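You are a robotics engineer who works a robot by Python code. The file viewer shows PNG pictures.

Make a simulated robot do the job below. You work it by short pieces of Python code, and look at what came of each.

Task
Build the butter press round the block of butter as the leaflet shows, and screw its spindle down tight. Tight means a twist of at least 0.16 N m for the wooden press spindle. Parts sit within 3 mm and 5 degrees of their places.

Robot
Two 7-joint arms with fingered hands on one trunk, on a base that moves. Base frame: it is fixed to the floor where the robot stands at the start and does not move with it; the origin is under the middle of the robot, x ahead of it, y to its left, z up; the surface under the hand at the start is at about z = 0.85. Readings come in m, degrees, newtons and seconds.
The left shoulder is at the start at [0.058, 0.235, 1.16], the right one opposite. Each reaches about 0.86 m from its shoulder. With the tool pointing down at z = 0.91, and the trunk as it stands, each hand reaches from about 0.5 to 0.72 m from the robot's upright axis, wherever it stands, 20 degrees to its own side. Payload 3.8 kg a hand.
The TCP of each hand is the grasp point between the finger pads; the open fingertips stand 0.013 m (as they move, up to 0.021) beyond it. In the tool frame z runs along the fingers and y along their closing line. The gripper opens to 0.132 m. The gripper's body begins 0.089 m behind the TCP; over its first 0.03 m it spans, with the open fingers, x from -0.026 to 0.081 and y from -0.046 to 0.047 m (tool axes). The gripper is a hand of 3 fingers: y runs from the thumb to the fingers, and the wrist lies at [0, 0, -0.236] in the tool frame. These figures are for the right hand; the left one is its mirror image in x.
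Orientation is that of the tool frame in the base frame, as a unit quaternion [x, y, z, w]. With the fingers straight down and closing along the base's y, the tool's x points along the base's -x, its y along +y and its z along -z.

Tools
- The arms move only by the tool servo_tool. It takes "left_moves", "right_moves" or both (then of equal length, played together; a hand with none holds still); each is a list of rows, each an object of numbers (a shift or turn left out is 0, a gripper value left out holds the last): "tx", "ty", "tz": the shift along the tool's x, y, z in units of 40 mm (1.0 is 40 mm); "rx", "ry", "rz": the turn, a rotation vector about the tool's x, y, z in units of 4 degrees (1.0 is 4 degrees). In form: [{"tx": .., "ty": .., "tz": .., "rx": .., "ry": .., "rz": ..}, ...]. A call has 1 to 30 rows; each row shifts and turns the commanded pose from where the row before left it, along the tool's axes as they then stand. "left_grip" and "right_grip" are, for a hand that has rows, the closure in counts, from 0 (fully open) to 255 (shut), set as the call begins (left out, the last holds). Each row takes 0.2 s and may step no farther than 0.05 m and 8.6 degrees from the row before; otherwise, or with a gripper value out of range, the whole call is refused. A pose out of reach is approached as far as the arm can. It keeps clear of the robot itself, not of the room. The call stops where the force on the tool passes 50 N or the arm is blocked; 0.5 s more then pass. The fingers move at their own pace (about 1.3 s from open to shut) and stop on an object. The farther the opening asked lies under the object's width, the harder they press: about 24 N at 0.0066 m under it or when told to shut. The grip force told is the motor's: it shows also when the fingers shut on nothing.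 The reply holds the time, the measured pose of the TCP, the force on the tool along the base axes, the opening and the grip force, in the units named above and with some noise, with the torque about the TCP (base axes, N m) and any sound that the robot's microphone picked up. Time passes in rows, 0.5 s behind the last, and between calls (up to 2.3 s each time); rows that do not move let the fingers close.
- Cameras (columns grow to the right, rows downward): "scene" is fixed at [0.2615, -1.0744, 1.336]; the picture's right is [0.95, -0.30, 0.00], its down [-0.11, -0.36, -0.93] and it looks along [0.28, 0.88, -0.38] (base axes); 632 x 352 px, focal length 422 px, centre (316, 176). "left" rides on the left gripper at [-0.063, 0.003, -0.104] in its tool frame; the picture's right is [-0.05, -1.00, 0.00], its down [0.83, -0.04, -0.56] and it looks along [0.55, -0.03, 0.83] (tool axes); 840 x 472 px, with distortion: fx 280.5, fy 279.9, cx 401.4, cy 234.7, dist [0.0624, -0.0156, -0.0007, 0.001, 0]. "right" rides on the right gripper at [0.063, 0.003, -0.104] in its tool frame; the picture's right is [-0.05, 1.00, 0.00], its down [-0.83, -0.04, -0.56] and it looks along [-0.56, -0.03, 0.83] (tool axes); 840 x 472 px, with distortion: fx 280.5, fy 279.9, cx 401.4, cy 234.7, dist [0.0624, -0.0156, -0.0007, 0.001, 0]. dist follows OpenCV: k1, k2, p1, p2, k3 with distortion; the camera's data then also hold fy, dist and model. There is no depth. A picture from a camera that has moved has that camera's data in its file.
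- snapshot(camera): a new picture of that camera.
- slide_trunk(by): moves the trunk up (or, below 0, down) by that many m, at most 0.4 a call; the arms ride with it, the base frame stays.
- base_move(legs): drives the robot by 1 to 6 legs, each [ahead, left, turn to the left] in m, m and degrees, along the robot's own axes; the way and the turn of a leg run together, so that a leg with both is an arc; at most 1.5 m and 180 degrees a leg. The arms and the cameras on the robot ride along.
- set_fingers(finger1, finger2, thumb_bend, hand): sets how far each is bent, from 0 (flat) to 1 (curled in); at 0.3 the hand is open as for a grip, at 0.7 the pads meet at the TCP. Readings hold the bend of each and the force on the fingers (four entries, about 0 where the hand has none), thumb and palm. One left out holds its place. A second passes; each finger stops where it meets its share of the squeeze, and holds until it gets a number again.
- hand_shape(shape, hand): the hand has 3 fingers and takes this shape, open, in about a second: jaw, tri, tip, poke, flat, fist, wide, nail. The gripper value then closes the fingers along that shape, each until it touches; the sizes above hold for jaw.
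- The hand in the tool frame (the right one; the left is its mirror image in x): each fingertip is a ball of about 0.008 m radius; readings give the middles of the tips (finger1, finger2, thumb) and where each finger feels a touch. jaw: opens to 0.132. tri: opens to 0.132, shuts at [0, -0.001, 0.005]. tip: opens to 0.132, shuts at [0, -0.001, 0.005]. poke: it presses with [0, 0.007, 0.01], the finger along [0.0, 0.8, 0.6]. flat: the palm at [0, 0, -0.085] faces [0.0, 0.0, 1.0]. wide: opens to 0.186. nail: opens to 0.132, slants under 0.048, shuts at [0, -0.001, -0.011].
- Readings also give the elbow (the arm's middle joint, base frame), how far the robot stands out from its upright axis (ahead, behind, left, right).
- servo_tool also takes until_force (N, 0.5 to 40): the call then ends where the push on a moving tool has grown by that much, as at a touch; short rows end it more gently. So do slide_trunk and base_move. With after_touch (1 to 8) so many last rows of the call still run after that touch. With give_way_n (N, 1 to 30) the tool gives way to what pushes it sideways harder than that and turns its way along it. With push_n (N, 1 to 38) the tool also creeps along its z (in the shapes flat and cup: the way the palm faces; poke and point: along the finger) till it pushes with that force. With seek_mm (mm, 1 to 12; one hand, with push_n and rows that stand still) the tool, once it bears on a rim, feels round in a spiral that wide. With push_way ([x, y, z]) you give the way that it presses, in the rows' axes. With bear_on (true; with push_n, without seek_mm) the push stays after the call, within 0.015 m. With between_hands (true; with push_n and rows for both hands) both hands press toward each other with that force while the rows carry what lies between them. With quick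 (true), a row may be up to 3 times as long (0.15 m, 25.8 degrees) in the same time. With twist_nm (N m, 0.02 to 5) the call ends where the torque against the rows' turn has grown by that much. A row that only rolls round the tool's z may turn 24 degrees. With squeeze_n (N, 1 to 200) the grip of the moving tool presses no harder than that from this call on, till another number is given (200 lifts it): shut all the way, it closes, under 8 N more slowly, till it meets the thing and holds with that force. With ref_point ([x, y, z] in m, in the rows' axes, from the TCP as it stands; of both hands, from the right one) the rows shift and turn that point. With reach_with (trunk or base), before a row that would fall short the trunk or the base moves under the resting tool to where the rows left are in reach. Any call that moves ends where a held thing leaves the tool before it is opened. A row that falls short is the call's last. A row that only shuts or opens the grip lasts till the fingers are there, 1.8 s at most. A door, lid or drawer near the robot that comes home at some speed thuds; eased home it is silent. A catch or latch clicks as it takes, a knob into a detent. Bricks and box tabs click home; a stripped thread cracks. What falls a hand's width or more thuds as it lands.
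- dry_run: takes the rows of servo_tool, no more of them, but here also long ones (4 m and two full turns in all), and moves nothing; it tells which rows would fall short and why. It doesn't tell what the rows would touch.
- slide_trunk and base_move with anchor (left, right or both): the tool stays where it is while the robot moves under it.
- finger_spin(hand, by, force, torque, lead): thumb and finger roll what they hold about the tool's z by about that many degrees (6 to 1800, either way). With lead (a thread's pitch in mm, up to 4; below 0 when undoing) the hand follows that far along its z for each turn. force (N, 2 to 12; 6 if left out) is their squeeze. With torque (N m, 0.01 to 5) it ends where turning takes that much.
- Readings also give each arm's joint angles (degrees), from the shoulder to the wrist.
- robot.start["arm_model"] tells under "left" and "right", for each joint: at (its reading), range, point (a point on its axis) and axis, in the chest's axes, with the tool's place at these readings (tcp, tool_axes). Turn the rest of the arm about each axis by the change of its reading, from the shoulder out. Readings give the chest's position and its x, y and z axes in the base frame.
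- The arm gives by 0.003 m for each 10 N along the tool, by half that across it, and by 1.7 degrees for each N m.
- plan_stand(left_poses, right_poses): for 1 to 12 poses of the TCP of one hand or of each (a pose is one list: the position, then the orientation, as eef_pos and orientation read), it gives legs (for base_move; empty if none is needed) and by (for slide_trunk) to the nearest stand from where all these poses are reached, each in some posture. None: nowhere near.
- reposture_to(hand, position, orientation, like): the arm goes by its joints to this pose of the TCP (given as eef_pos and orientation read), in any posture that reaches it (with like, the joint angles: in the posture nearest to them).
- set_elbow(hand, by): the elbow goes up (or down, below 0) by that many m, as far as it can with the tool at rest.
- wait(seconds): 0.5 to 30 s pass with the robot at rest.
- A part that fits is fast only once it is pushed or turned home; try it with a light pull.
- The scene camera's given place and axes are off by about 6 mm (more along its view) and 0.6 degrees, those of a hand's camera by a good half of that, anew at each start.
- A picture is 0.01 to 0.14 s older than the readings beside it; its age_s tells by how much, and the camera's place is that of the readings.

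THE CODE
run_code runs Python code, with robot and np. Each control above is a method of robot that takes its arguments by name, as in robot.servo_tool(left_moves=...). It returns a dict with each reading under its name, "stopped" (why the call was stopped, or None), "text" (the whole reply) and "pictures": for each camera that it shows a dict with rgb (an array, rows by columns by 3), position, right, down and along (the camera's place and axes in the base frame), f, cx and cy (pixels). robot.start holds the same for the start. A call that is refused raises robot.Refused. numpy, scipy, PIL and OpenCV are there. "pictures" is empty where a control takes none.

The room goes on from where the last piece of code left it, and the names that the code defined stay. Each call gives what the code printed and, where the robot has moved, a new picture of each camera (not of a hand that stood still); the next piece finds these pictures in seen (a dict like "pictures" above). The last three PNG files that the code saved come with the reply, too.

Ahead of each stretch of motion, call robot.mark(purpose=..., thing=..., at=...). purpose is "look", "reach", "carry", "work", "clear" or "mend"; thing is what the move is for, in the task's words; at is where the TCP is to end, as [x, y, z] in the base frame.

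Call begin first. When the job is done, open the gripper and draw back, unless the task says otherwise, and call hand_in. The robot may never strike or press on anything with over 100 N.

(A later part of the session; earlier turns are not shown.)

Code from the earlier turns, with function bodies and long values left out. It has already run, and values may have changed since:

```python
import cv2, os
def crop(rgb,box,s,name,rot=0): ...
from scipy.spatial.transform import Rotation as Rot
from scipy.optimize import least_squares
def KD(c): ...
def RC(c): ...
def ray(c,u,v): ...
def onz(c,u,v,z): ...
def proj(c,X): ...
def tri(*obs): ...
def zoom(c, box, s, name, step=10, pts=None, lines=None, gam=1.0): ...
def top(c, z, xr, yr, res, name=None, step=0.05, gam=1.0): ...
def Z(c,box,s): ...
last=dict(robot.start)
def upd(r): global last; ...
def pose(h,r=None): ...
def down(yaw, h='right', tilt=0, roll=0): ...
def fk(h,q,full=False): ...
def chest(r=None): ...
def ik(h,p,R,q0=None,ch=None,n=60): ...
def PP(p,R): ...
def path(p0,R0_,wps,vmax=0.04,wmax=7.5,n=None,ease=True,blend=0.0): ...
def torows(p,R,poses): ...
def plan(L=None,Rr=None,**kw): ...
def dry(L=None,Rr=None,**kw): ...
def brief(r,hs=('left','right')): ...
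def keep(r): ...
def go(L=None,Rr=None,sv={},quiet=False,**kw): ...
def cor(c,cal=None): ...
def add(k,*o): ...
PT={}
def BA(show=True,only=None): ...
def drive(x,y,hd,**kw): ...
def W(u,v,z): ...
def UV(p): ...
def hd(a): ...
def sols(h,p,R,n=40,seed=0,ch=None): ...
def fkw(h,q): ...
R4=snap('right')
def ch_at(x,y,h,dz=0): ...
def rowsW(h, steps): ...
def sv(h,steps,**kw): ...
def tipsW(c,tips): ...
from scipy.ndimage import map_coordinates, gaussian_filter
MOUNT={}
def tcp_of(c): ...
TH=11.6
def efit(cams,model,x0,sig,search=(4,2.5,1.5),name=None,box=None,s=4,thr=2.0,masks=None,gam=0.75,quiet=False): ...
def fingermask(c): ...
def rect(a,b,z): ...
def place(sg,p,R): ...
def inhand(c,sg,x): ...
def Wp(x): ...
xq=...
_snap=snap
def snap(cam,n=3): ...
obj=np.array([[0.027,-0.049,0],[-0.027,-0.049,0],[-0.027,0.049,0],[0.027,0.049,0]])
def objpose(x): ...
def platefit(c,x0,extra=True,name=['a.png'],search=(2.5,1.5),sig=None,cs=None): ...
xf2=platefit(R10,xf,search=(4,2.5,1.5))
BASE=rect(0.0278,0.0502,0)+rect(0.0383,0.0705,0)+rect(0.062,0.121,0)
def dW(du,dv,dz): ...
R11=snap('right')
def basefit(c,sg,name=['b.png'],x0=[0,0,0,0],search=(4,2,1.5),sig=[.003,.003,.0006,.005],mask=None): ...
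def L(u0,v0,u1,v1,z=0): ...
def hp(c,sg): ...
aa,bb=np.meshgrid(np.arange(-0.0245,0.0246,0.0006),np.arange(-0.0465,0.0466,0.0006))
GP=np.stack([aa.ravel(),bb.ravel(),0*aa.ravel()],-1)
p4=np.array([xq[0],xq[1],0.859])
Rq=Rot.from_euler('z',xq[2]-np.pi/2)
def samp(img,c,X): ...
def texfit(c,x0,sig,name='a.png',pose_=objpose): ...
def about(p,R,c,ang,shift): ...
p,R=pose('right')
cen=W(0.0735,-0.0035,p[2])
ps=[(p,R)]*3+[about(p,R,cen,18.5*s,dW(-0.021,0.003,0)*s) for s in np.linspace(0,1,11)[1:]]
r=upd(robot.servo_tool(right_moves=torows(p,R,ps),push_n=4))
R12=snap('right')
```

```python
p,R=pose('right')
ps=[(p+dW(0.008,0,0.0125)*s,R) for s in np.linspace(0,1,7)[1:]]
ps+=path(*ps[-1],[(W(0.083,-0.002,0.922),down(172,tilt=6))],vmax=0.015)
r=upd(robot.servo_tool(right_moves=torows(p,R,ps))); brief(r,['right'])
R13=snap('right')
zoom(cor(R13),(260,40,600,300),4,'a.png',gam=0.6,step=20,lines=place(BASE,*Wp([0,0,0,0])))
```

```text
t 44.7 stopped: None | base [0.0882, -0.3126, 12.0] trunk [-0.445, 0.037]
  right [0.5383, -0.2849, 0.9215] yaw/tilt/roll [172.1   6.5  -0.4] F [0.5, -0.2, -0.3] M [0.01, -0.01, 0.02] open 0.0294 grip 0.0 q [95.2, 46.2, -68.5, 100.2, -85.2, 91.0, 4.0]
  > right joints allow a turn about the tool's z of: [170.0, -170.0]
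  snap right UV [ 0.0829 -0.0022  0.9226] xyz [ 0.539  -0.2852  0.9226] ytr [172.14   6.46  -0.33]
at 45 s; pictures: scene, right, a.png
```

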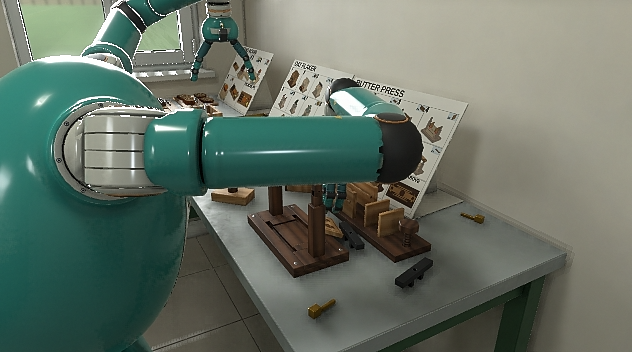

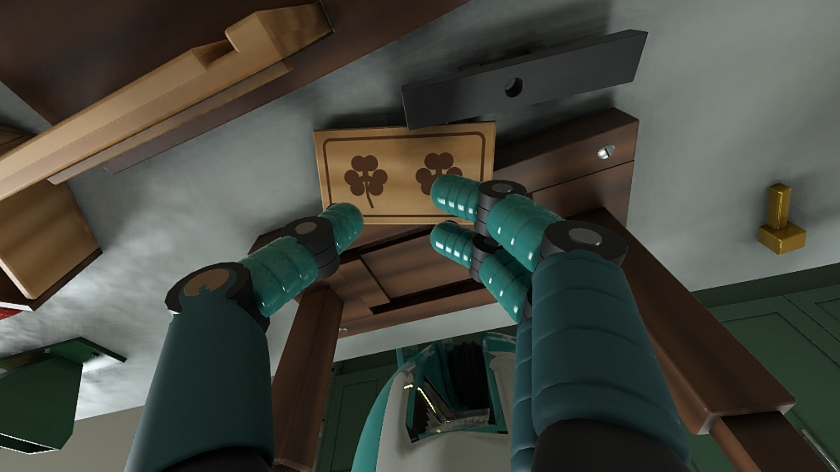

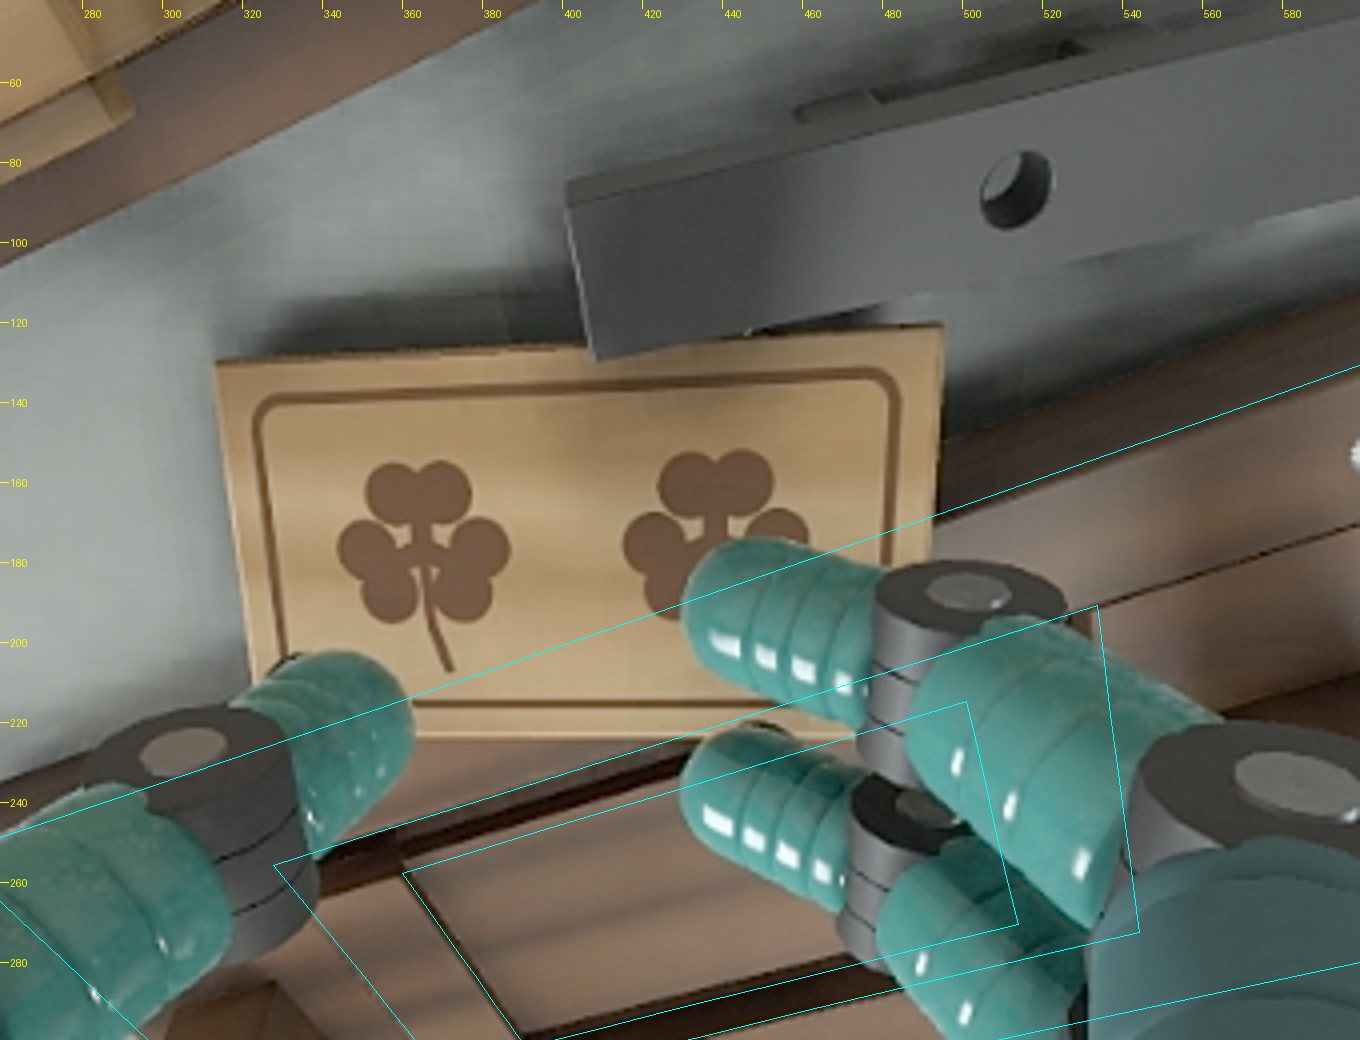

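```python
z13=Z(R13,(260,40),4)
TP=0.009
def lean_res(x):
    p,R=objpose(x); P=p+R.apply(obj); c=cor(R13); q=proj(c,P)
    def dl(pt,a,b): d=(b-a)/np.linalg.norm(b-a); return (np.array(pt)-a)@np.array([-d[1],d[0]])
    e=list(q[3]-z13(215,361)[1:])+list(q[0]-z13(945,324)[1:])+[dl(z13(252,675)[1:],q[3],q[2]),dl(z13(420,738)[1:],q[1],q[2]),dl(z13(850,740)[1:],q[1],q[2]),dl(z13(933,550)[1:],q[0],q[1])]
    n=R.apply([0,0,1]); e+=[((P[3]-n*TP)[2]-0.850)/0.0005]+[((W(0.061,v,0.872)-p)@n+TP)/0.0005 for v in(-0.04,0.04)]
    return np.array(e)
so=least_squares(lean_res,xf2,x_scale=[.001]*3+[.02]*3); xl=so.x; print(xl[:3],np.degrees(xl[3:]),so.fun)
pp,RR=objpose(xl)
def hand_eval(x,show=False):
    p=W(*x[:3]); R=down(x[3],tilt=x[4],roll=x[5])
    tips=p+R.apply([[0.012,0.056,0.005],[-0.012,0.056,0.005],[0,-0.057,0.004]]); loc=RR.inv().apply(tips-pp); uv=np.array([UV(t) for t in tips])
    clr=np.hypot(np.maximum(uv[:,0]-0.061,0),np.maximum(uv[:,2]-0.872,0))
    cam=UV(p+R.apply([0.081,0,-0.089]))
    if show: print('tips in plate frame',loc,'\nuv',uv,'clr',clr,'cam',cam)
    return np.r_[(loc[:,2]+TP/2)/0.001,(loc[0,1]-loc[1,1])/0.0002,(loc[0,1]+loc[2,1])/0.0002,loc[2,0]/0.005,np.minimum(clr-0.0088,0)/0.0002,min(cam[2]-0.939,0)/0.0005]
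so=least_squares(hand_eval,[0.078,0,0.874,172,12,0],x_scale=[.001]*3+[1]*3); xg=so.x; print(xg); hand_eval(xg,True)
```

```text
[ 0.0774 -0.0025  0.8746] [-20.039   22.5221  -7.8611] [-0.5239  0.239   0.5115  0.1849  0.3929 -0.1661 -0.1115 -0.3511 -0.2523  0.0133 -0.2311]
[  0.0759  -0.0024   0.8754 172.5787  15.3927   7.9891]
tips in plate frame [[ 0.0108 -0.0565 -0.0029]
 [-0.013  -0.0565 -0.0059]
 [-0.0011  0.0565 -0.0043]] 
uv [[ 0.0693 -0.0595  0.875 ]
 [ 0.0474 -0.052   0.8814]
 [ 0.0912  0.0514  0.864 ]] clr [0.0088 0.0094 0.0302] cam [ 0.1759 -0.0238  0.9389]
at 45 s; pictures: none, as the robot has not moved
```

```python
Rg=down(xg[3],tilt=xg[4],roll=xg[5]); pg=W(*xg[:3])+Rg.apply([0.001,0,0])
r=go(Rr=[(pg+Rg.apply([0,0,-0.035]),Rg),(pg+Rg.apply([0,0,-0.016]),Rg)],blend=1,vmax=0.008,wmax=3,sv=dict(right_grip=48))
R14=snap('right'); print(r['right_fingertips'])
zoom(cor(R14),(220,70,620,330),3.5,'a.png',gam=0.6,step=20,lines=place(BASE,*Wp([0,0,0,0]))+place(rect(0.027,0.0491,0),pp,RR))
```

```text
t 46.8 stopped: None | base [0.0882, -0.3126, 12.0] trunk [-0.445, 0.037]
  right [0.539, -0.2842, 0.8893] yaw/tilt/roll [172.4  15.4   8.3] F [-0.6, -0.6, -1.1] M [-0.02, 0.02, 0.03] open 0.1073 grip 0.2 q [94.5, 38.4, -71.8, 85.5, -80.2, 97.3, -4.3]
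  > right joints allow a turn about the tool's z of: [180.0, -160.0]
  snap right UV [ 0.0825 -0.0037  0.8899] xyz [ 0.539  -0.2868  0.8899] ytr [172.4   15.36   8.29]
[[0.0124, 0.0609, 0.0054], [-0.0125, 0.0626, 0.0048], [0.0, -0.0625, 0.0034]]
at 47 s; pictures: scene, right, a.png
```

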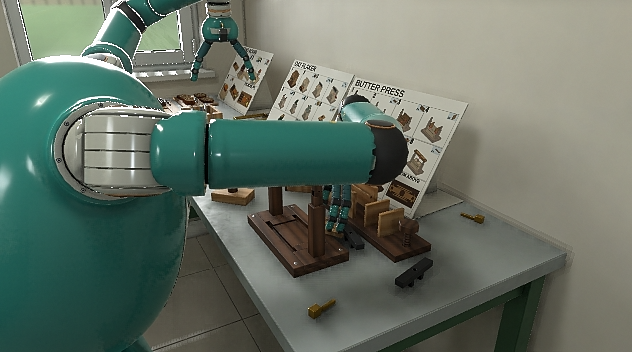

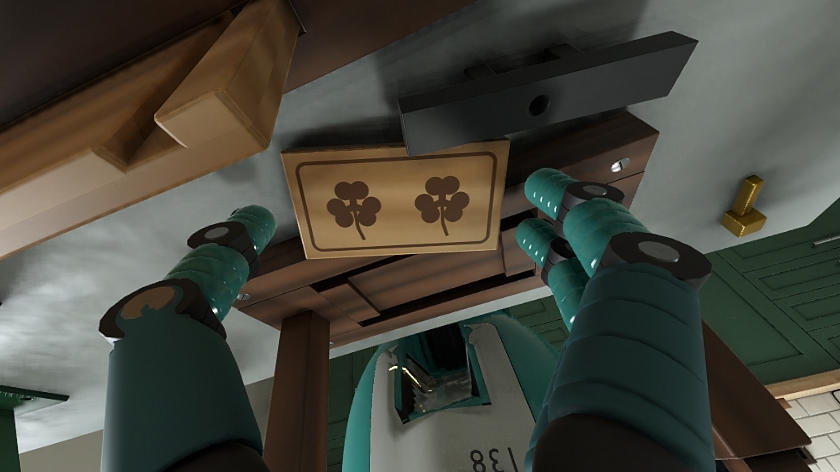

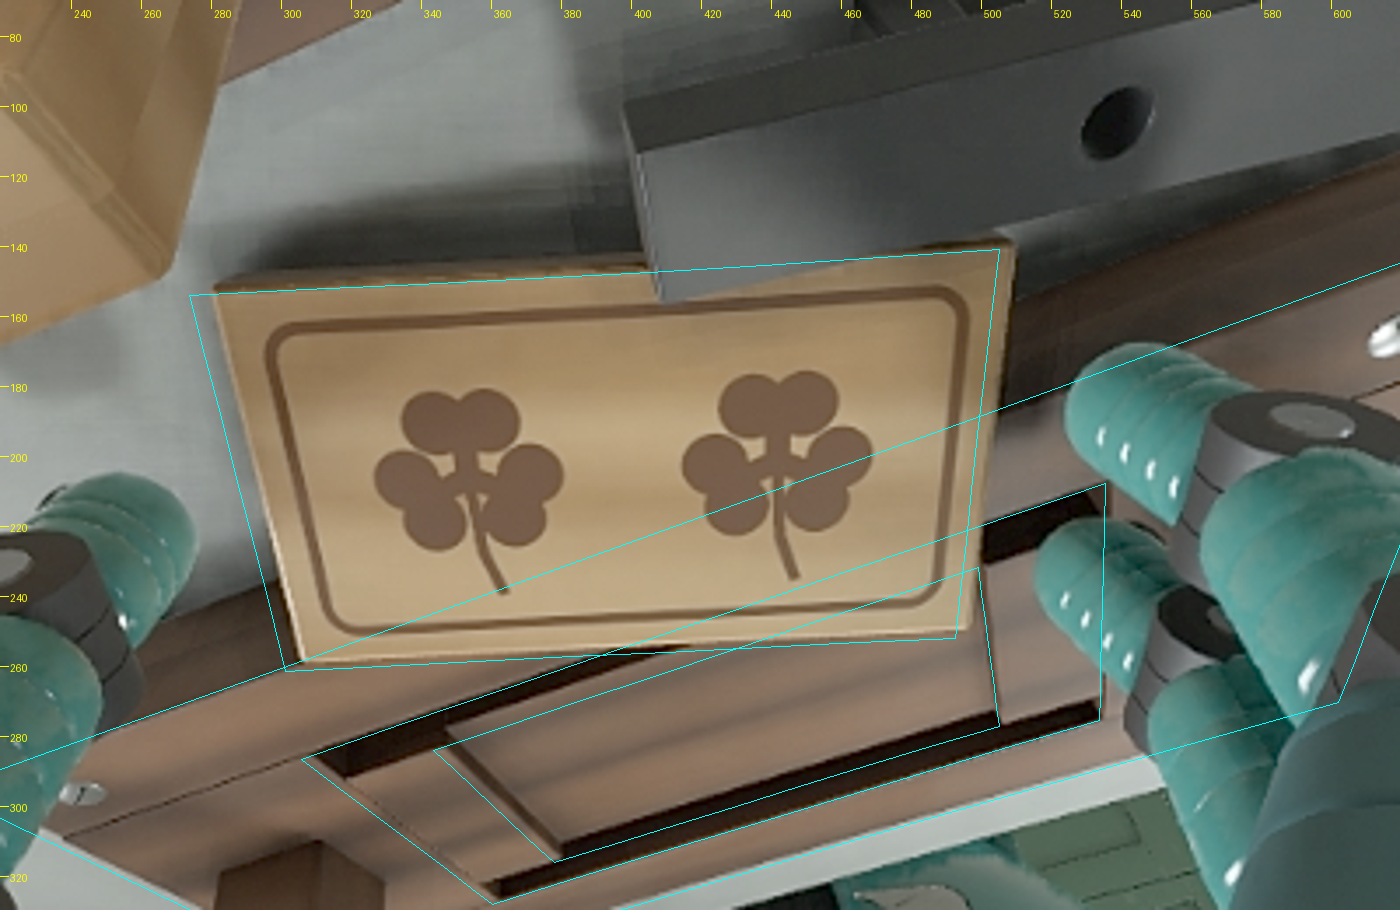

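```python
CMD={}; READ={}
def upd(r):
    for k,v in r.items():
        if k!='pictures': last[k]=v
    for h in('left','right'):
        if h+'_eef_pos' in r: READ[h]=(np.array(r[h+'_eef_pos']),Rot.from_quat(r[h+'_orientation']))
    return r
upd(r)
def setpose(h,p,R): last[h+'_eef_pos']=np.array(p).tolist(); last[h+'_orientation']=R.as_quat().tolist()
def campose(c,p,R):
    t,Rm=MOUNT[c['name']]; c['position']=p+R.apply(t); c['right'],c['down'],c['along']=(R*Rm).as_matrix().T; c['tcp']=(p,R)
def snap(cam,n=3):
    robot.snapshot(camera=cam); c=_snap(cam,n)
    if cam!='scene':
        p,R=tcp_of(c); p1,R1=READ[cam]; ps=[p,p1,p1]; Rs=[R,R1]
        if cam in CMD: ps+=[CMD[cam][0]]*2
        pf=np.mean(ps,0); Rf=Rot.concatenate(Rs).mean(); campose(c,pf,Rf); setpose(cam,*(CMD[cam] if cam in CMD else (pf,Rf)))
        e=(Rf*down(0,cam).inv()).as_euler('ZYX',degrees=True); print('  snap',cam,'UV',UV(pf),'xyz',pf,'ytr',np.round([e[0],-e[1],e[2]],2),'cam-read',np.round((p-p1)*1000,1),'cmd-read',np.round((CMD[cam][0]-p1)*1000,1) if cam in CMD else '')
    return c
def integ(p,R,rows):
    for w in rows:
        p=p+R.apply([w.get(k,0)*0.04 for k in('tx','ty','tz')]); R=R*Rot.from_rotvec([w.get(k,0)*4 for k in('rx','ry','rz')],degrees=True)
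    return p,R
def servo(**kw):
    st={h:pose(h) for h in('left','right')}; r=upd(robot.servo_tool(**kw))
    for h in st:
        if h+'_moves' in kw:
            CMD.pop(h,None)
            if not r['stopped'] and not any(k in kw for k in('push_n','give_way_n','after_touch')) and 'short' not in r['text']:
                p,R=integ(*st[h],kw[h+'_moves']); p1,R1=READ[h]
                if np.linalg.norm(p-p1)<0.004: CMD[h]=(p*0.7+p1*0.3,Rot.concatenate([R,R1]).mean()); setpose(h,*CMD[h])
    return r
def go(L=None,Rr=None,sv={},quiet=False,**kw):
    rows,d=plan(L,Rr,**kw); N=len(next(iter(rows.values())))
    for i in range(0,N,30):
        r=servo(**{k:v[i:i+30] for k,v in rows.items()},**sv)
        if r['stopped']: break
    if not quiet: brief(r,list(d))
    return r
def sv(h,steps,**kw):
    if 'grip' in kw: kw[h+'_grip']=kw.pop('grip')
    r=servo(**{h+'_moves':rowsW(h,steps)},**kw); brief(r,[h]); print('   UV',UV(pose(h)[0]),'tips',r[h+'_fingertips'],'ff',r[h+'_finger forces']); return r
R14=snap('right')
z14=Z(R14,(220,70),3.5); pts2=np.array([z14(*x)[1:] for x in[(1017,243),(972,632),(305,664),(213,288)]])
so=least_squares(lambda x:np.r_[(proj(cor(R14),objpose(x)[0]+objpose(x)[1].apply(obj))-pts2).ravel(),(x[3:]-xl[3:])/0.01],xl,x_scale=[.001]*3+[.02]*3); print(so.x[:3],np.degrees(so.x[3:]),so.fun)
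pp2,RR2=objpose(so.x); p,R=R14['tcp']; print('plate in tool',R.inv().apply(pp2-p),np.degrees((R.inv()*RR2*Rot.from_euler('x',180,degrees=True)).as_rotvec()),' planned',Rg.inv().apply(pp-pg))
```

```text
snap right UV [ 0.0829 -0.0021  0.8895] xyz [ 0.539  -0.2851  0.8895] ytr [172.39  15.37   8.31] cam-read [-0.  -2.6  0.6] cmd-read 
[ 0.0771 -0.0034  0.8736] [-20.0624  22.572   -7.9256] [ 0.1898 -0.0322 -0.2007 -0.1442 -0.0487  0.0509  0.0139  0.1138 -0.0409  0.0872 -0.1126]
plate in tool [-0.0006  0.0007  0.017 ] [ 0.6641 -7.2411 -0.2215]  planned [ 0.0006 -0.0005  0.0003]
at 47 s; pictures: none, as the robot has not moved
```

```python
p,R=pose('right'); d=R.apply([-0.0008,0.0008,0.0166])
r=sv('right',[d*0.25,d*0.25,d*0.2,d*0.1,d*0.1,d*0.1],until_force=3)
r=sv('right',[[0,0,0]],grip=255,squeeze_n=12)
R15=snap('right')
```

```text
t 48.5 stopped: stopped in row 6 (right hand): the force on the tool changed by as much as was asked; the commanded pose now lies on the row's line, as far along as the tool got | base [0.0882, -0.3127, 11.9] trunk [-0.445, 0.037]
  right [0.5332, -0.2879, 0.8777] yaw/tilt/roll [172.4  15.4   8.5] F [0.6, 0.6, 0.3] M [-0.06, -0.02, 0.02] open 0.1073 grip 0.1 q [93.3, 38.4, -72.4, 86.7, -81.2, 96.2, -3.7]
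  > right joints allow a turn about the tool's z of: [180.0, -160.0]
  > stopped in row 6 (right hand): the force on the tool changed by as much as was asked; the commanded pose now lies on the row's line, as far along as the tool got
   UV [ 0.0766 -0.0037  0.8777] tips [[0.0123, 0.0619, 0.005], [-0.0125, 0.0626, 0.0048], [0.0, -0.0625, 0.0034]] ff [0.7, 0.0, 0.0, 0.1, 0.0, 0.0]
t 49.6 stopped: None | base [0.0882, -0.3126, 12.0] trunk [-0.445, 0.037]
  right [0.5315, -0.2887, 0.8779] yaw/tilt/roll [172.5  15.5   8.2] F [-0.1, -0.6, -0.3] M [0.01, 0.01, 0.02] open 0.0944 grip 8.2 q [93.2, 38.7, -72.3, 87.0, -81.1, 96.0, -3.6]
  > right joints allow a turn about the tool's z of: [180.0, -160.0]
   UV [ 0.0761 -0.0038  0.8778] tips [[0.0121, 0.0509, 0.005], [-0.0116, 0.0561, 0.0049], [0.0001, -0.0618, 0.0044]] ff [1.1, 0.0, 0.1, 0.1, 1.0, 0.0]
  snap right UV [ 0.0756 -0.004   0.8779] xyz [ 0.5322 -0.2884  0.8779] ytr [172.48  15.5    8.23] cam-read [1.2 0.3 0.2] cmd-read [ 1.2  0.6 -0.1]
at 50 s; pictures: scene, right
```

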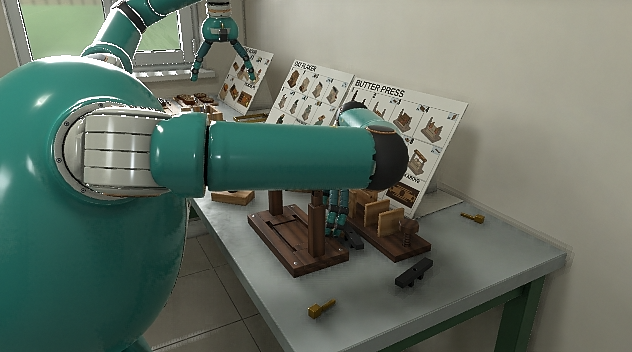

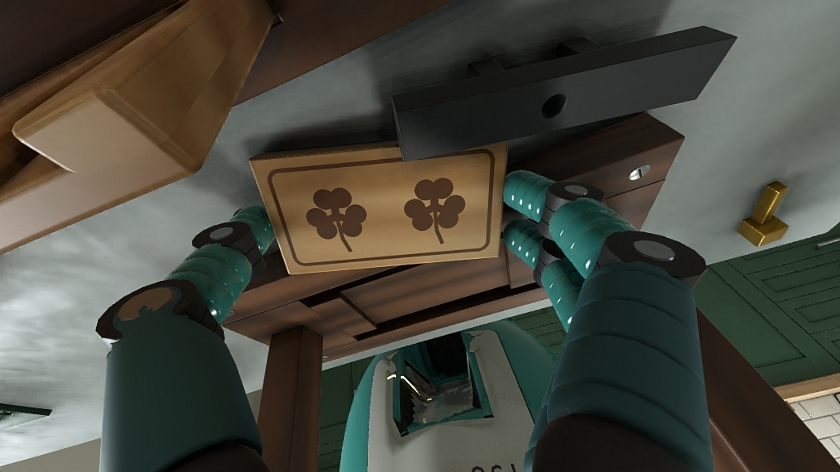

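```python
r=upd(robot.wait(seconds=0.5)); brief(r,['right']); print(r['right_fingertips'],r['right_finger forces']); print([l for l in r['text'].split('\n') if 'touch' in l])
R15=snap('right')
zoom(cor(R15),(200,110,600,320),3.6,'a.png',gam=0.6,step=20)
```

```text
t 50.1 stopped: None | base [0.0882, -0.3126, 12.0] trunk [-0.445, 0.037]
  right [0.5316, -0.2888, 0.878] yaw/tilt/roll [172.5  15.4   8.3] F [-0.1, -0.5, -0.1] M [-0.01, 0.01, 0.01] open 0.0912 grip 11.6 q [93.2, 38.7, -72.3, 87.0, -81.1, 96.1, -3.6]
[[0.0117, 0.0518, 0.0049], [-0.0123, 0.0525, 0.0049], [0.0004, -0.058, 0.0041]] [6.6, 5.9, 0.0, 0.0, 12.3, 0.1]
['right_touch: [[0.0115, 0.0458, 0.0047], [-0.0126, 0.0464, 0.0059], [0.0002, -0.0518, 0.003]]']
  snap right UV [ 0.0756 -0.0041  0.8779] xyz [ 0.5323 -0.2885  0.8779] ytr [172.46  15.44   8.31] cam-read [1.3 0.3 0.1] cmd-read [ 1.1  0.7 -0.2]
at 50 s; pictures: scene, right, a.png
```

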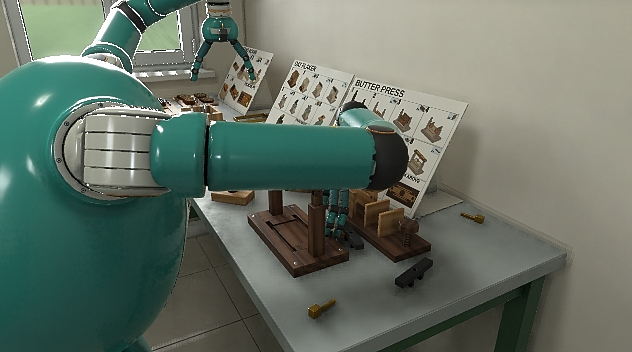

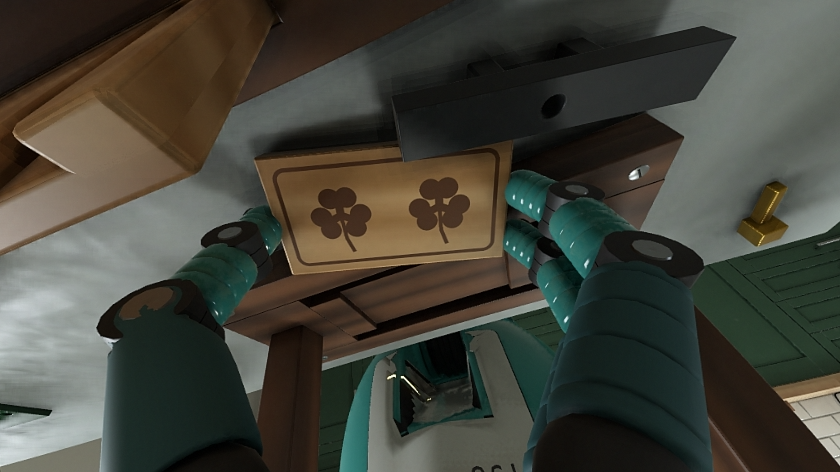

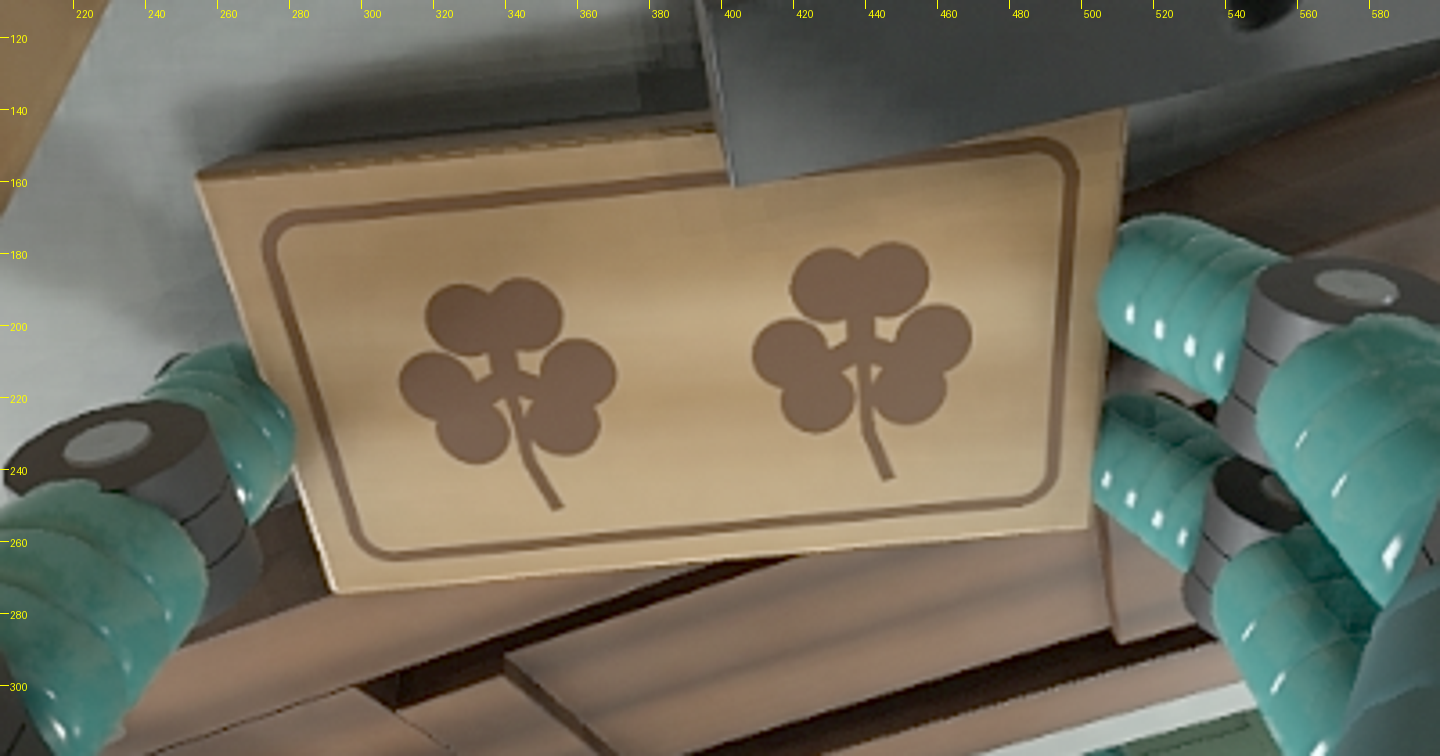

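```python
z15=Z(R15,(200,110),3.6)
def pnp_tool(c,objp,pts,lines,x0,sig,Rb=Rot.identity()):
    # object pose in the tool frame: pts [(objpoint,(u,v))], lines [(objA,objB,(u,v))]
    c=cor(c); p,R=c['tcp']
    def f(x): return p+R.apply(x[:3]),R*Rot.from_rotvec(x[3:])*Rb
    def res(x):
        pp,RR=f(x); e=[]
        for o,uv in pts: e+=list(proj(c,pp+RR.apply(o))-uv[-2:])
        for a,b,uv in lines:
            q=proj(c,pp+RR.apply(np.linspace(a,b,21))); j=np.linalg.norm(q[:-1]/2+q[1:]/2-uv[-2:],axis=1).argmin(); d=q[j+1]-q[j]; d/=np.linalg.norm(d); e.append((np.array(uv[-2:])-q[j])@[-d[1],d[0]])
        return np.r_[np.array(e)/0.5,(x-x0)/np.array(sig)]
    so=least_squares(res,x0,x_scale=sig); print('in tool',so.x[:3],np.degrees(so.x[3:]),'res',np.round(so.fun[:-6]*0.5,1)); return so.x,Rot.from_rotvec(so.x[3:])*Rb
Rb=Rot.from_euler('x',180,degrees=True)
xh,Rh=pnp_tool(R15,obj,[(obj[3],z15(194,174)),(obj[2],z15(333,595)),(obj[1],z15(1089,527))],[(obj[0],obj[1],z15(1128,110)),(obj[0],obj[3],z15(715,131))],np.array([0,-0.003,0.002,0,-0.12,0]),[.003]*3+[.05]*3,Rb)
print(Rh.inv().apply(np.array(r['right_fingertips'])-xh[:3]))
```

```text
in tool [ 0.0035 -0.0022  0.003 ] [ 2.1167 -6.2358 -2.0341] res [ 0.   0.2  0.2  0.1 -0.3  0.2  0.1 -0.4]
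[[ 0.0063 -0.0543  0.0009]
 [-0.0176 -0.0542 -0.0017]
 [-0.0009  0.0558 -0.0033]]
at 50 s; pictures: none, as the robot has not moved
```

```python
def tcp_for(pobj,Robj,xh,Rh):
    R=Robj*Rh.inv(); return pobj-R.apply(xh[:3]),R
robot.mark(purpose='carry',thing='print plate',at=W(0,0,0.886).tolist())
w1=tcp_for(*objpose([0.072,-0.003,0.886,np.radians(-19),np.radians(6),np.radians(-2)]),xh,Rh)
w2=tcp_for(*objpose([0.036,0.0,0.8885,0,0,0]),xh,Rh)
r=go(Rr=[w1,w2],blend=1,vmax=0.01,wmax=4.5); print(r['right_fingertips'],r['right_finger forces'])
R16=snap('right',2)
zoom(cor(R16),(200,110,600,400),3.6,'a.png',gam=0.6,step=20,lines=place(BASE,*Wp([0,0,0,0])))
```

```text
t 52.6 stopped: None | base [0.0882, -0.3126, 12.0] trunk [-0.445, 0.037]
  right [0.4919, -0.2947, 0.8909] yaw/tilt/roll [-170.5   -6.4    2. ] F [-0.2, -0.2, -0.1] M [0.02, -0.01, 0.02] open 0.0898 grip 12.2 q [95.1, 46.1, -74.8, 119.1, -100.2, 89.3, 5.8]
  > right joints allow a turn about the tool's z of: [170.0, -180.0]
[[0.0117, 0.0518, 0.0049], [-0.0123, 0.0525, 0.0049], [0.0004, -0.058, 0.0041]] [6.5, 5.8, 0.0, 0.1, 12.4, 0.0]
  snap right UV [ 0.0342 -0.0018  0.8912] xyz [ 0.4913 -0.2946  0.8912] ytr [-170.43   -6.35    2.  ] cam-read [0.6 1.2 1.1] cmd-read [-1.9 -0.3  0.2]
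at 53 s; pictures: scene, right, a.png
```

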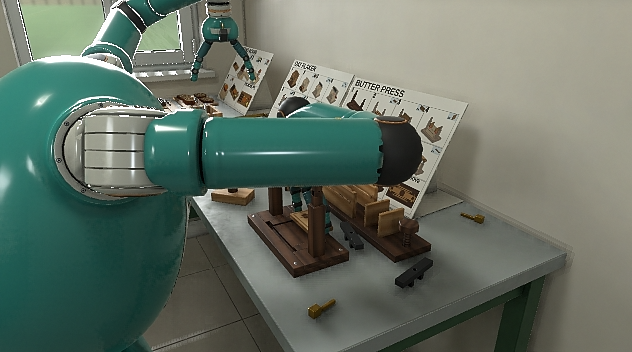

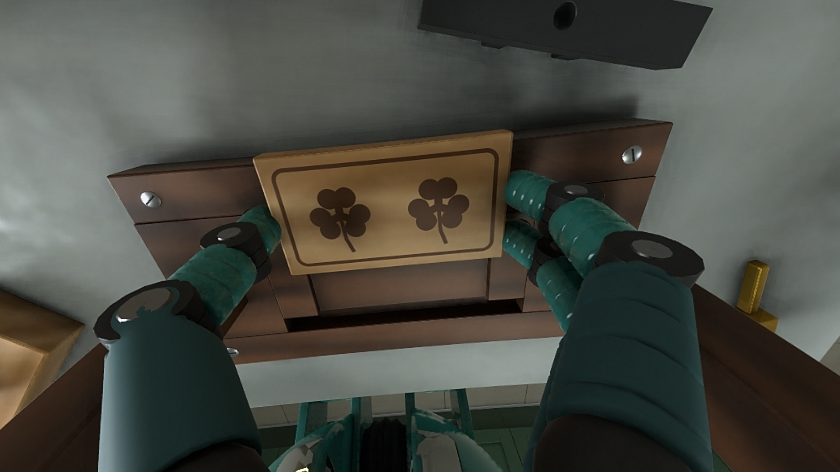

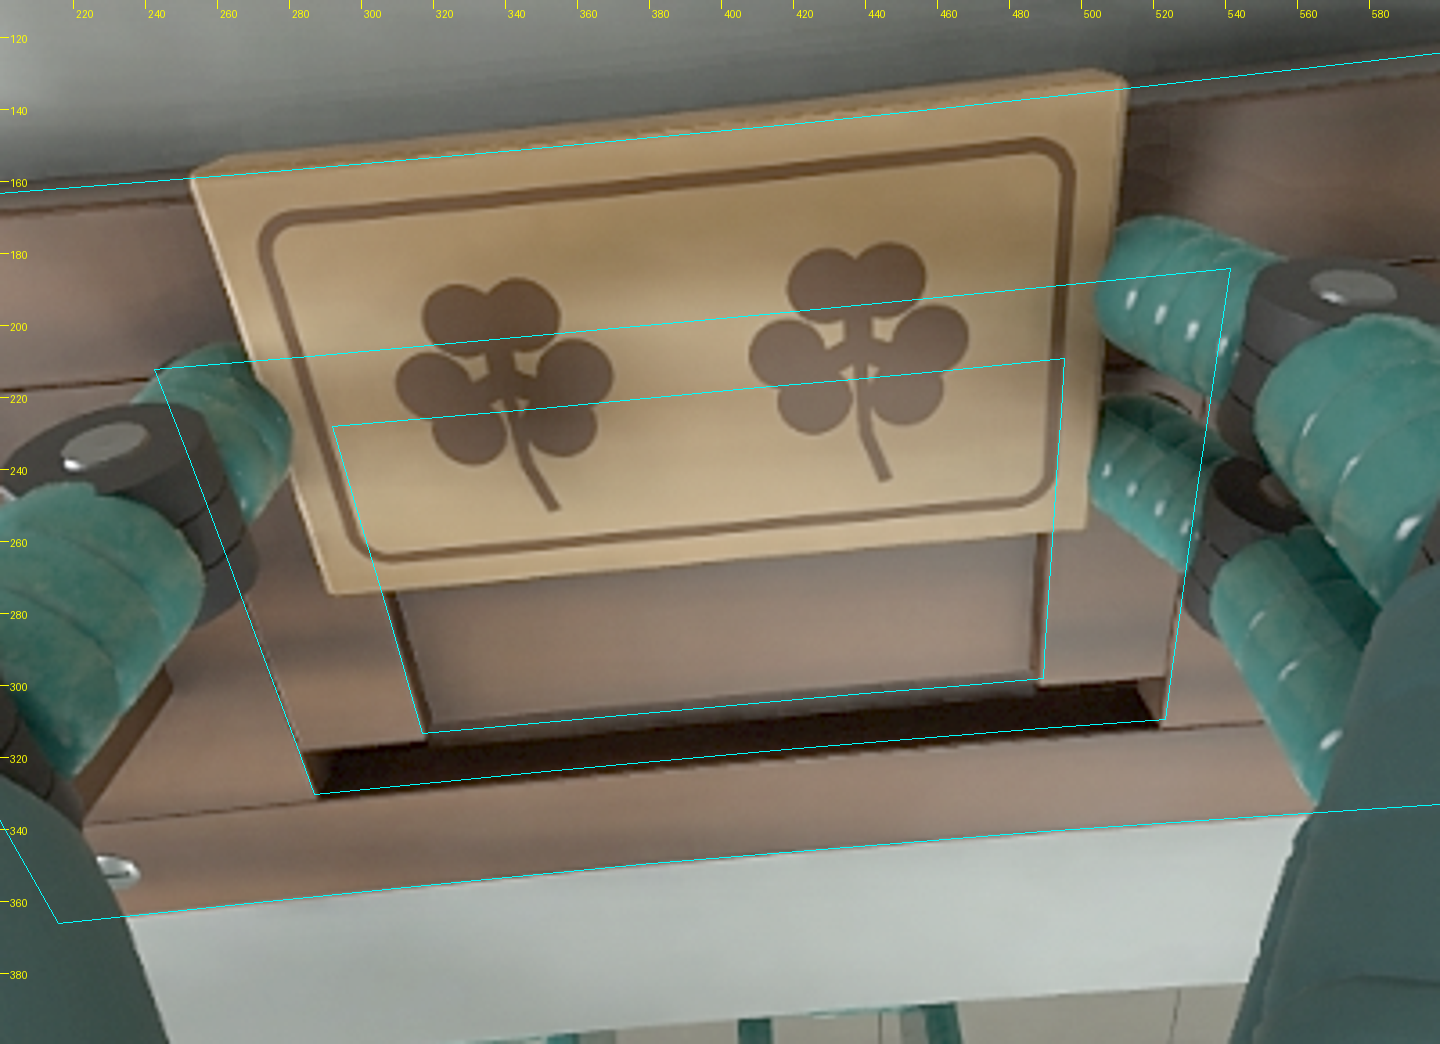

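```python
z16=Z(R16,(200,110),3.6)
xh,Rh=pnp_tool(R16,obj,[(obj[3],z16(191,176)),(obj[2],z16(330,595)),(obj[1],z16(1087,528)),(obj[0],z16(1129,85))],[],np.array([0.002,-0.003,0.002,0.03,-0.11,-0.03]),[.003]*3+[.05]*3,Rb)
sg=[L(-0.0278,0.0502,0.0,0.0502),L(-0.0278,-0.0502,0.0,-0.0502),L(-0.0383,-0.07,-0.0383,0.0705),L(-0.061,-0.095,-0.061,0.11),L(0.0383,-0.12,0.0383,-0.075),L(0.0383,0.12,0.0383,0.075),L(-0.0278,0.051,-0.0278,0.07),L(-0.0278,-0.051,-0.0278,-0.07),L(0.0,-0.1205,0.06,-0.1205),L(0.015,0.1205,0.06,0.1205)]
xb=basefit(R16,sg,search=(3.5,2,1.5),sig=[.003,.003,.0008,.008],x0=[-0.001,0,0,0])
for k,uv in dict(BL=(150,199),BR=(632,155)).items(): print(k,UV(onz(cor(R16),*uv,0.873+xb[2]))-np.r_[xb[:2],0],UV(PT['s'+k]))
p,R=R16['tcp']; pw=p+R.apply(xh[:3]); Rw=R*Rh
print('plate uvz',UV(pw),(Rot.from_euler('z',-TH,degrees=True)*Rw).as_euler('ZYX',degrees=True))
```

```text
in tool [ 0.0037 -0.0025  0.0028] [ 1.8741 -6.2441 -2.1817] res [-0.2 -0.3  0.4  0.2 -0.1  0.1 -0.1  0.1]
fit [-0.0016 -0.0002  0.0001 -0.0025] n 216 med|e| 0.4 sd [0.     0.0001 0.0001 0.0004]
b.png (92, 110, 687, 379) 2.1848739495798317
BL [0.0502 0.1069 0.8731] [0.0499 0.1082 0.8731]
BR [ 0.0494 -0.1069  0.8731] [ 0.0499 -0.1083  0.873 ]
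plate uvz [0.0382 0.0005 0.8887] [ 0.0337 -0.0595 -0.2428]
at 53 s; pictures: b.png
```

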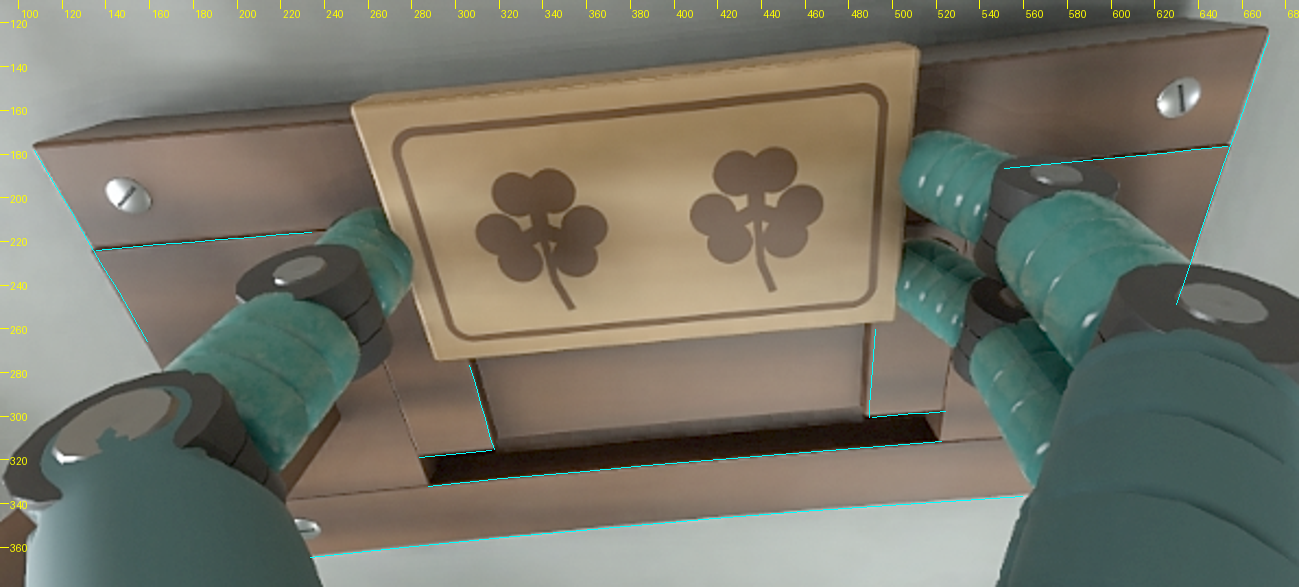

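```python
d=dW(-0.0398,-0.0007,-0.002)
r=sv('right',[d*0.12]*8+[d*0.04]+[[0,0,-0.001]]*7,until_force=2.5)
R17=snap('right',2)
zoom(cor(R17),(80,60,700,360),2.3,'a.png',gam=0.6,step=20,lines=place(BASE,*Wp([0,0,0,0])))
```

```text
t 55.7 stopped: stopped in row 13 (right hand): the force on the tool changed by as much as was asked; the commanded pose now lies on the row's line, as far along as the tool got | base [0.0882, -0.3126, 12.0] trunk [-0.445, 0.037]
  right [0.4501, -0.3064, 0.8873] yaw/tilt/roll [-170.5   -6.3    1.9] F [0.3, 0.6, -0.1] M [0.03, 0.01, -0.02] open 0.0897 grip 12.1 q [94.1, 46.0, -75.2, 127.1, -101.4, 90.4, 13.7]
  > right joints allow a turn about the tool's z of: [160.0, -180.0]
  > stopped in row 13 (right hand): the force on the tool changed by as much as was asked; the commanded pose now lies on the row's line, as far along as the tool got
   UV [-0.0085 -0.0051  0.8873] tips [[0.0117, 0.0518, 0.0049], [-0.0123, 0.0525, 0.0049], [0.0004, -0.058, 0.0041]] ff [6.4, 5.9, 0.0, 0.1, 13.0, 0.0]
  snap right UV [-0.0081 -0.0046  0.8872] xyz [ 0.4504 -0.3059  0.8872] ytr [-170.43   -6.29    1.87] cam-read [ 0.8  1.6 -0.2] cmd-read
at 56 s; pictures: scene, right, a.png
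```

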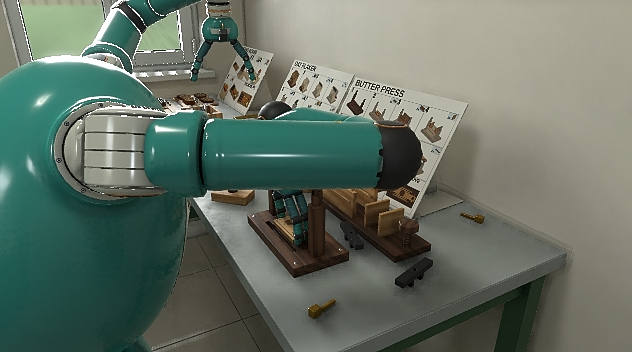

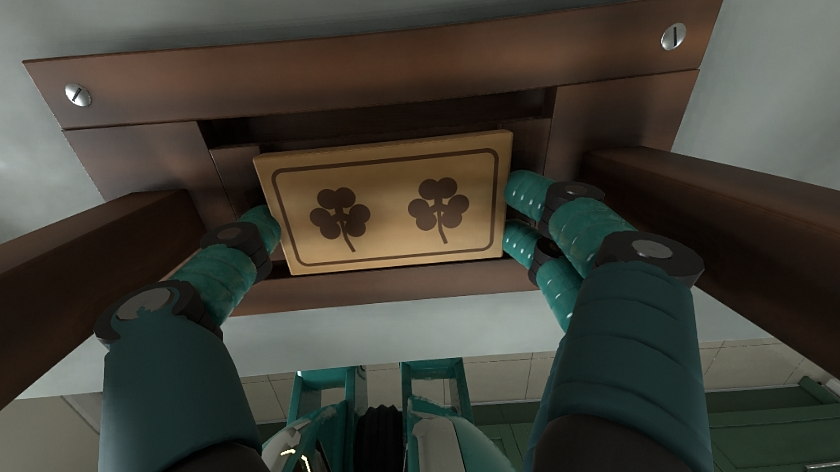

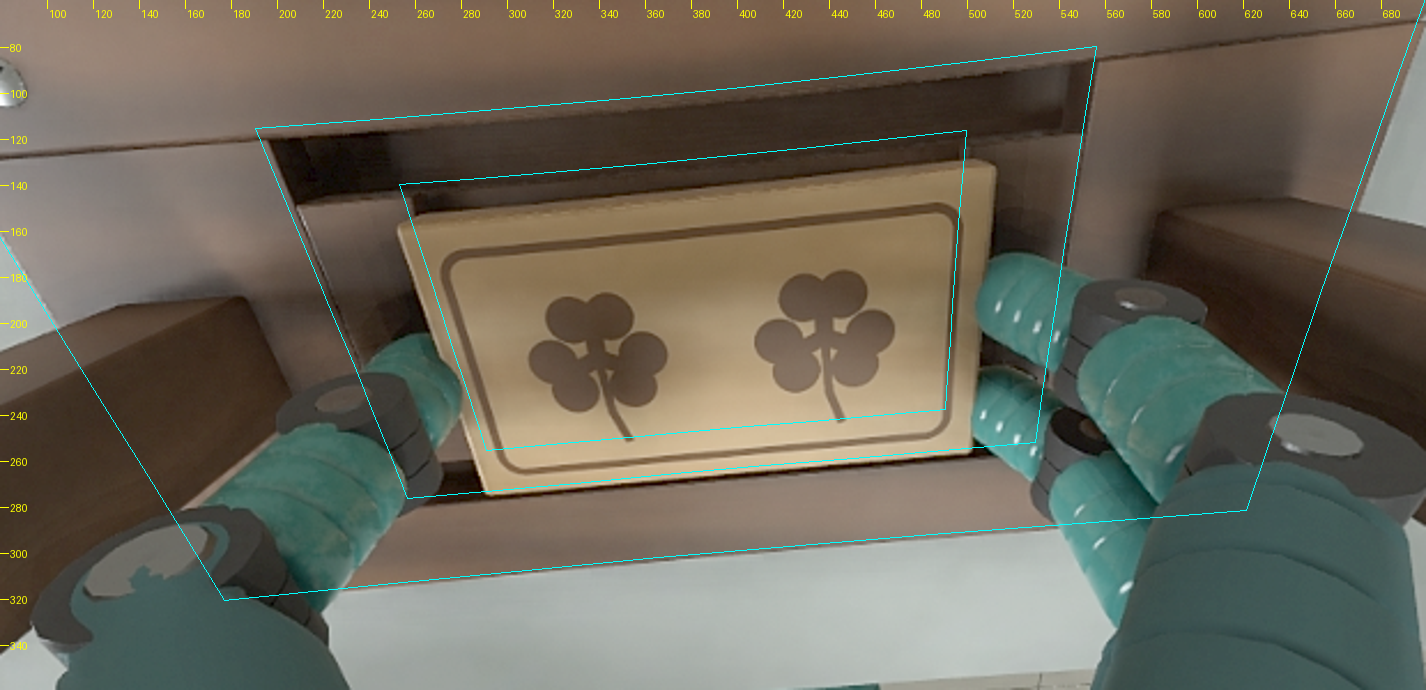

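```python
sg=[L(0.0383,-0.12,0.0383,0.12),L(0.0278,0.051,0.0278,0.07),L(0.0278,-0.051,0.0278,-0.07),L(-0.061,-0.085,-0.061,0.085),L(0.015,-0.1205,0.06,-0.1205),L(0.015,0.1205,0.06,0.1205),L(0.0278,0.0705,0.0383,0.0705),L(0.0278,-0.0705,0.0383,-0.0705),L(-0.0383,-0.05,-0.0383,0.06)]
xb=basefit(R17,sg,search=(4,2,1.5),sig=[.003,.003,.0015,.008],x0=[-0.002,-0.001,0,0])
for k,uv in dict(BL=(78,95.5),BR=(673.5,36)).items(): print(k,UV(onz(cor(R17),*uv,0.873+xb[2]))-np.r_[xb[:2],0])
p,R=R17['tcp']; pw=p+R.apply(xh[:3]); Rw=R*Rh
print('plate uvz',UV(pw),'rel',UV(pw)-xb[:3],(Rot.from_euler('z',-TH,degrees=True)*Rw).as_euler('ZYX',degrees=True))
zoom(cor(R17),(185,105,305,185),10,'a.png',gam=0.5,step=10,lines=place(rect(0.027,0.049,-0.009),pw,Rw))
zoom(cor(R17),(460,75,580,155),10,'c.png',gam=0.5,step=10,lines=place(rect(0.027,0.049,-0.009),pw,Rw))
```

```text
fit [-0.002  -0.0014  0.0003 -0.0011] n 158 med|e| 0.42 sd [0.     0.     0.     0.0006]
b.png (8, 0, 740, 330) 1.7759562841530054
BL [0.0494 0.1071 0.8733]
BR [ 0.0494 -0.1067  0.8733]
plate uvz [-0.0041 -0.0023  0.8847] rel [-0.0021 -0.001   0.8845] [ 0.0416 -0.0079 -0.1116]
at 56 s; pictures: b.png, a.png, c.png
```

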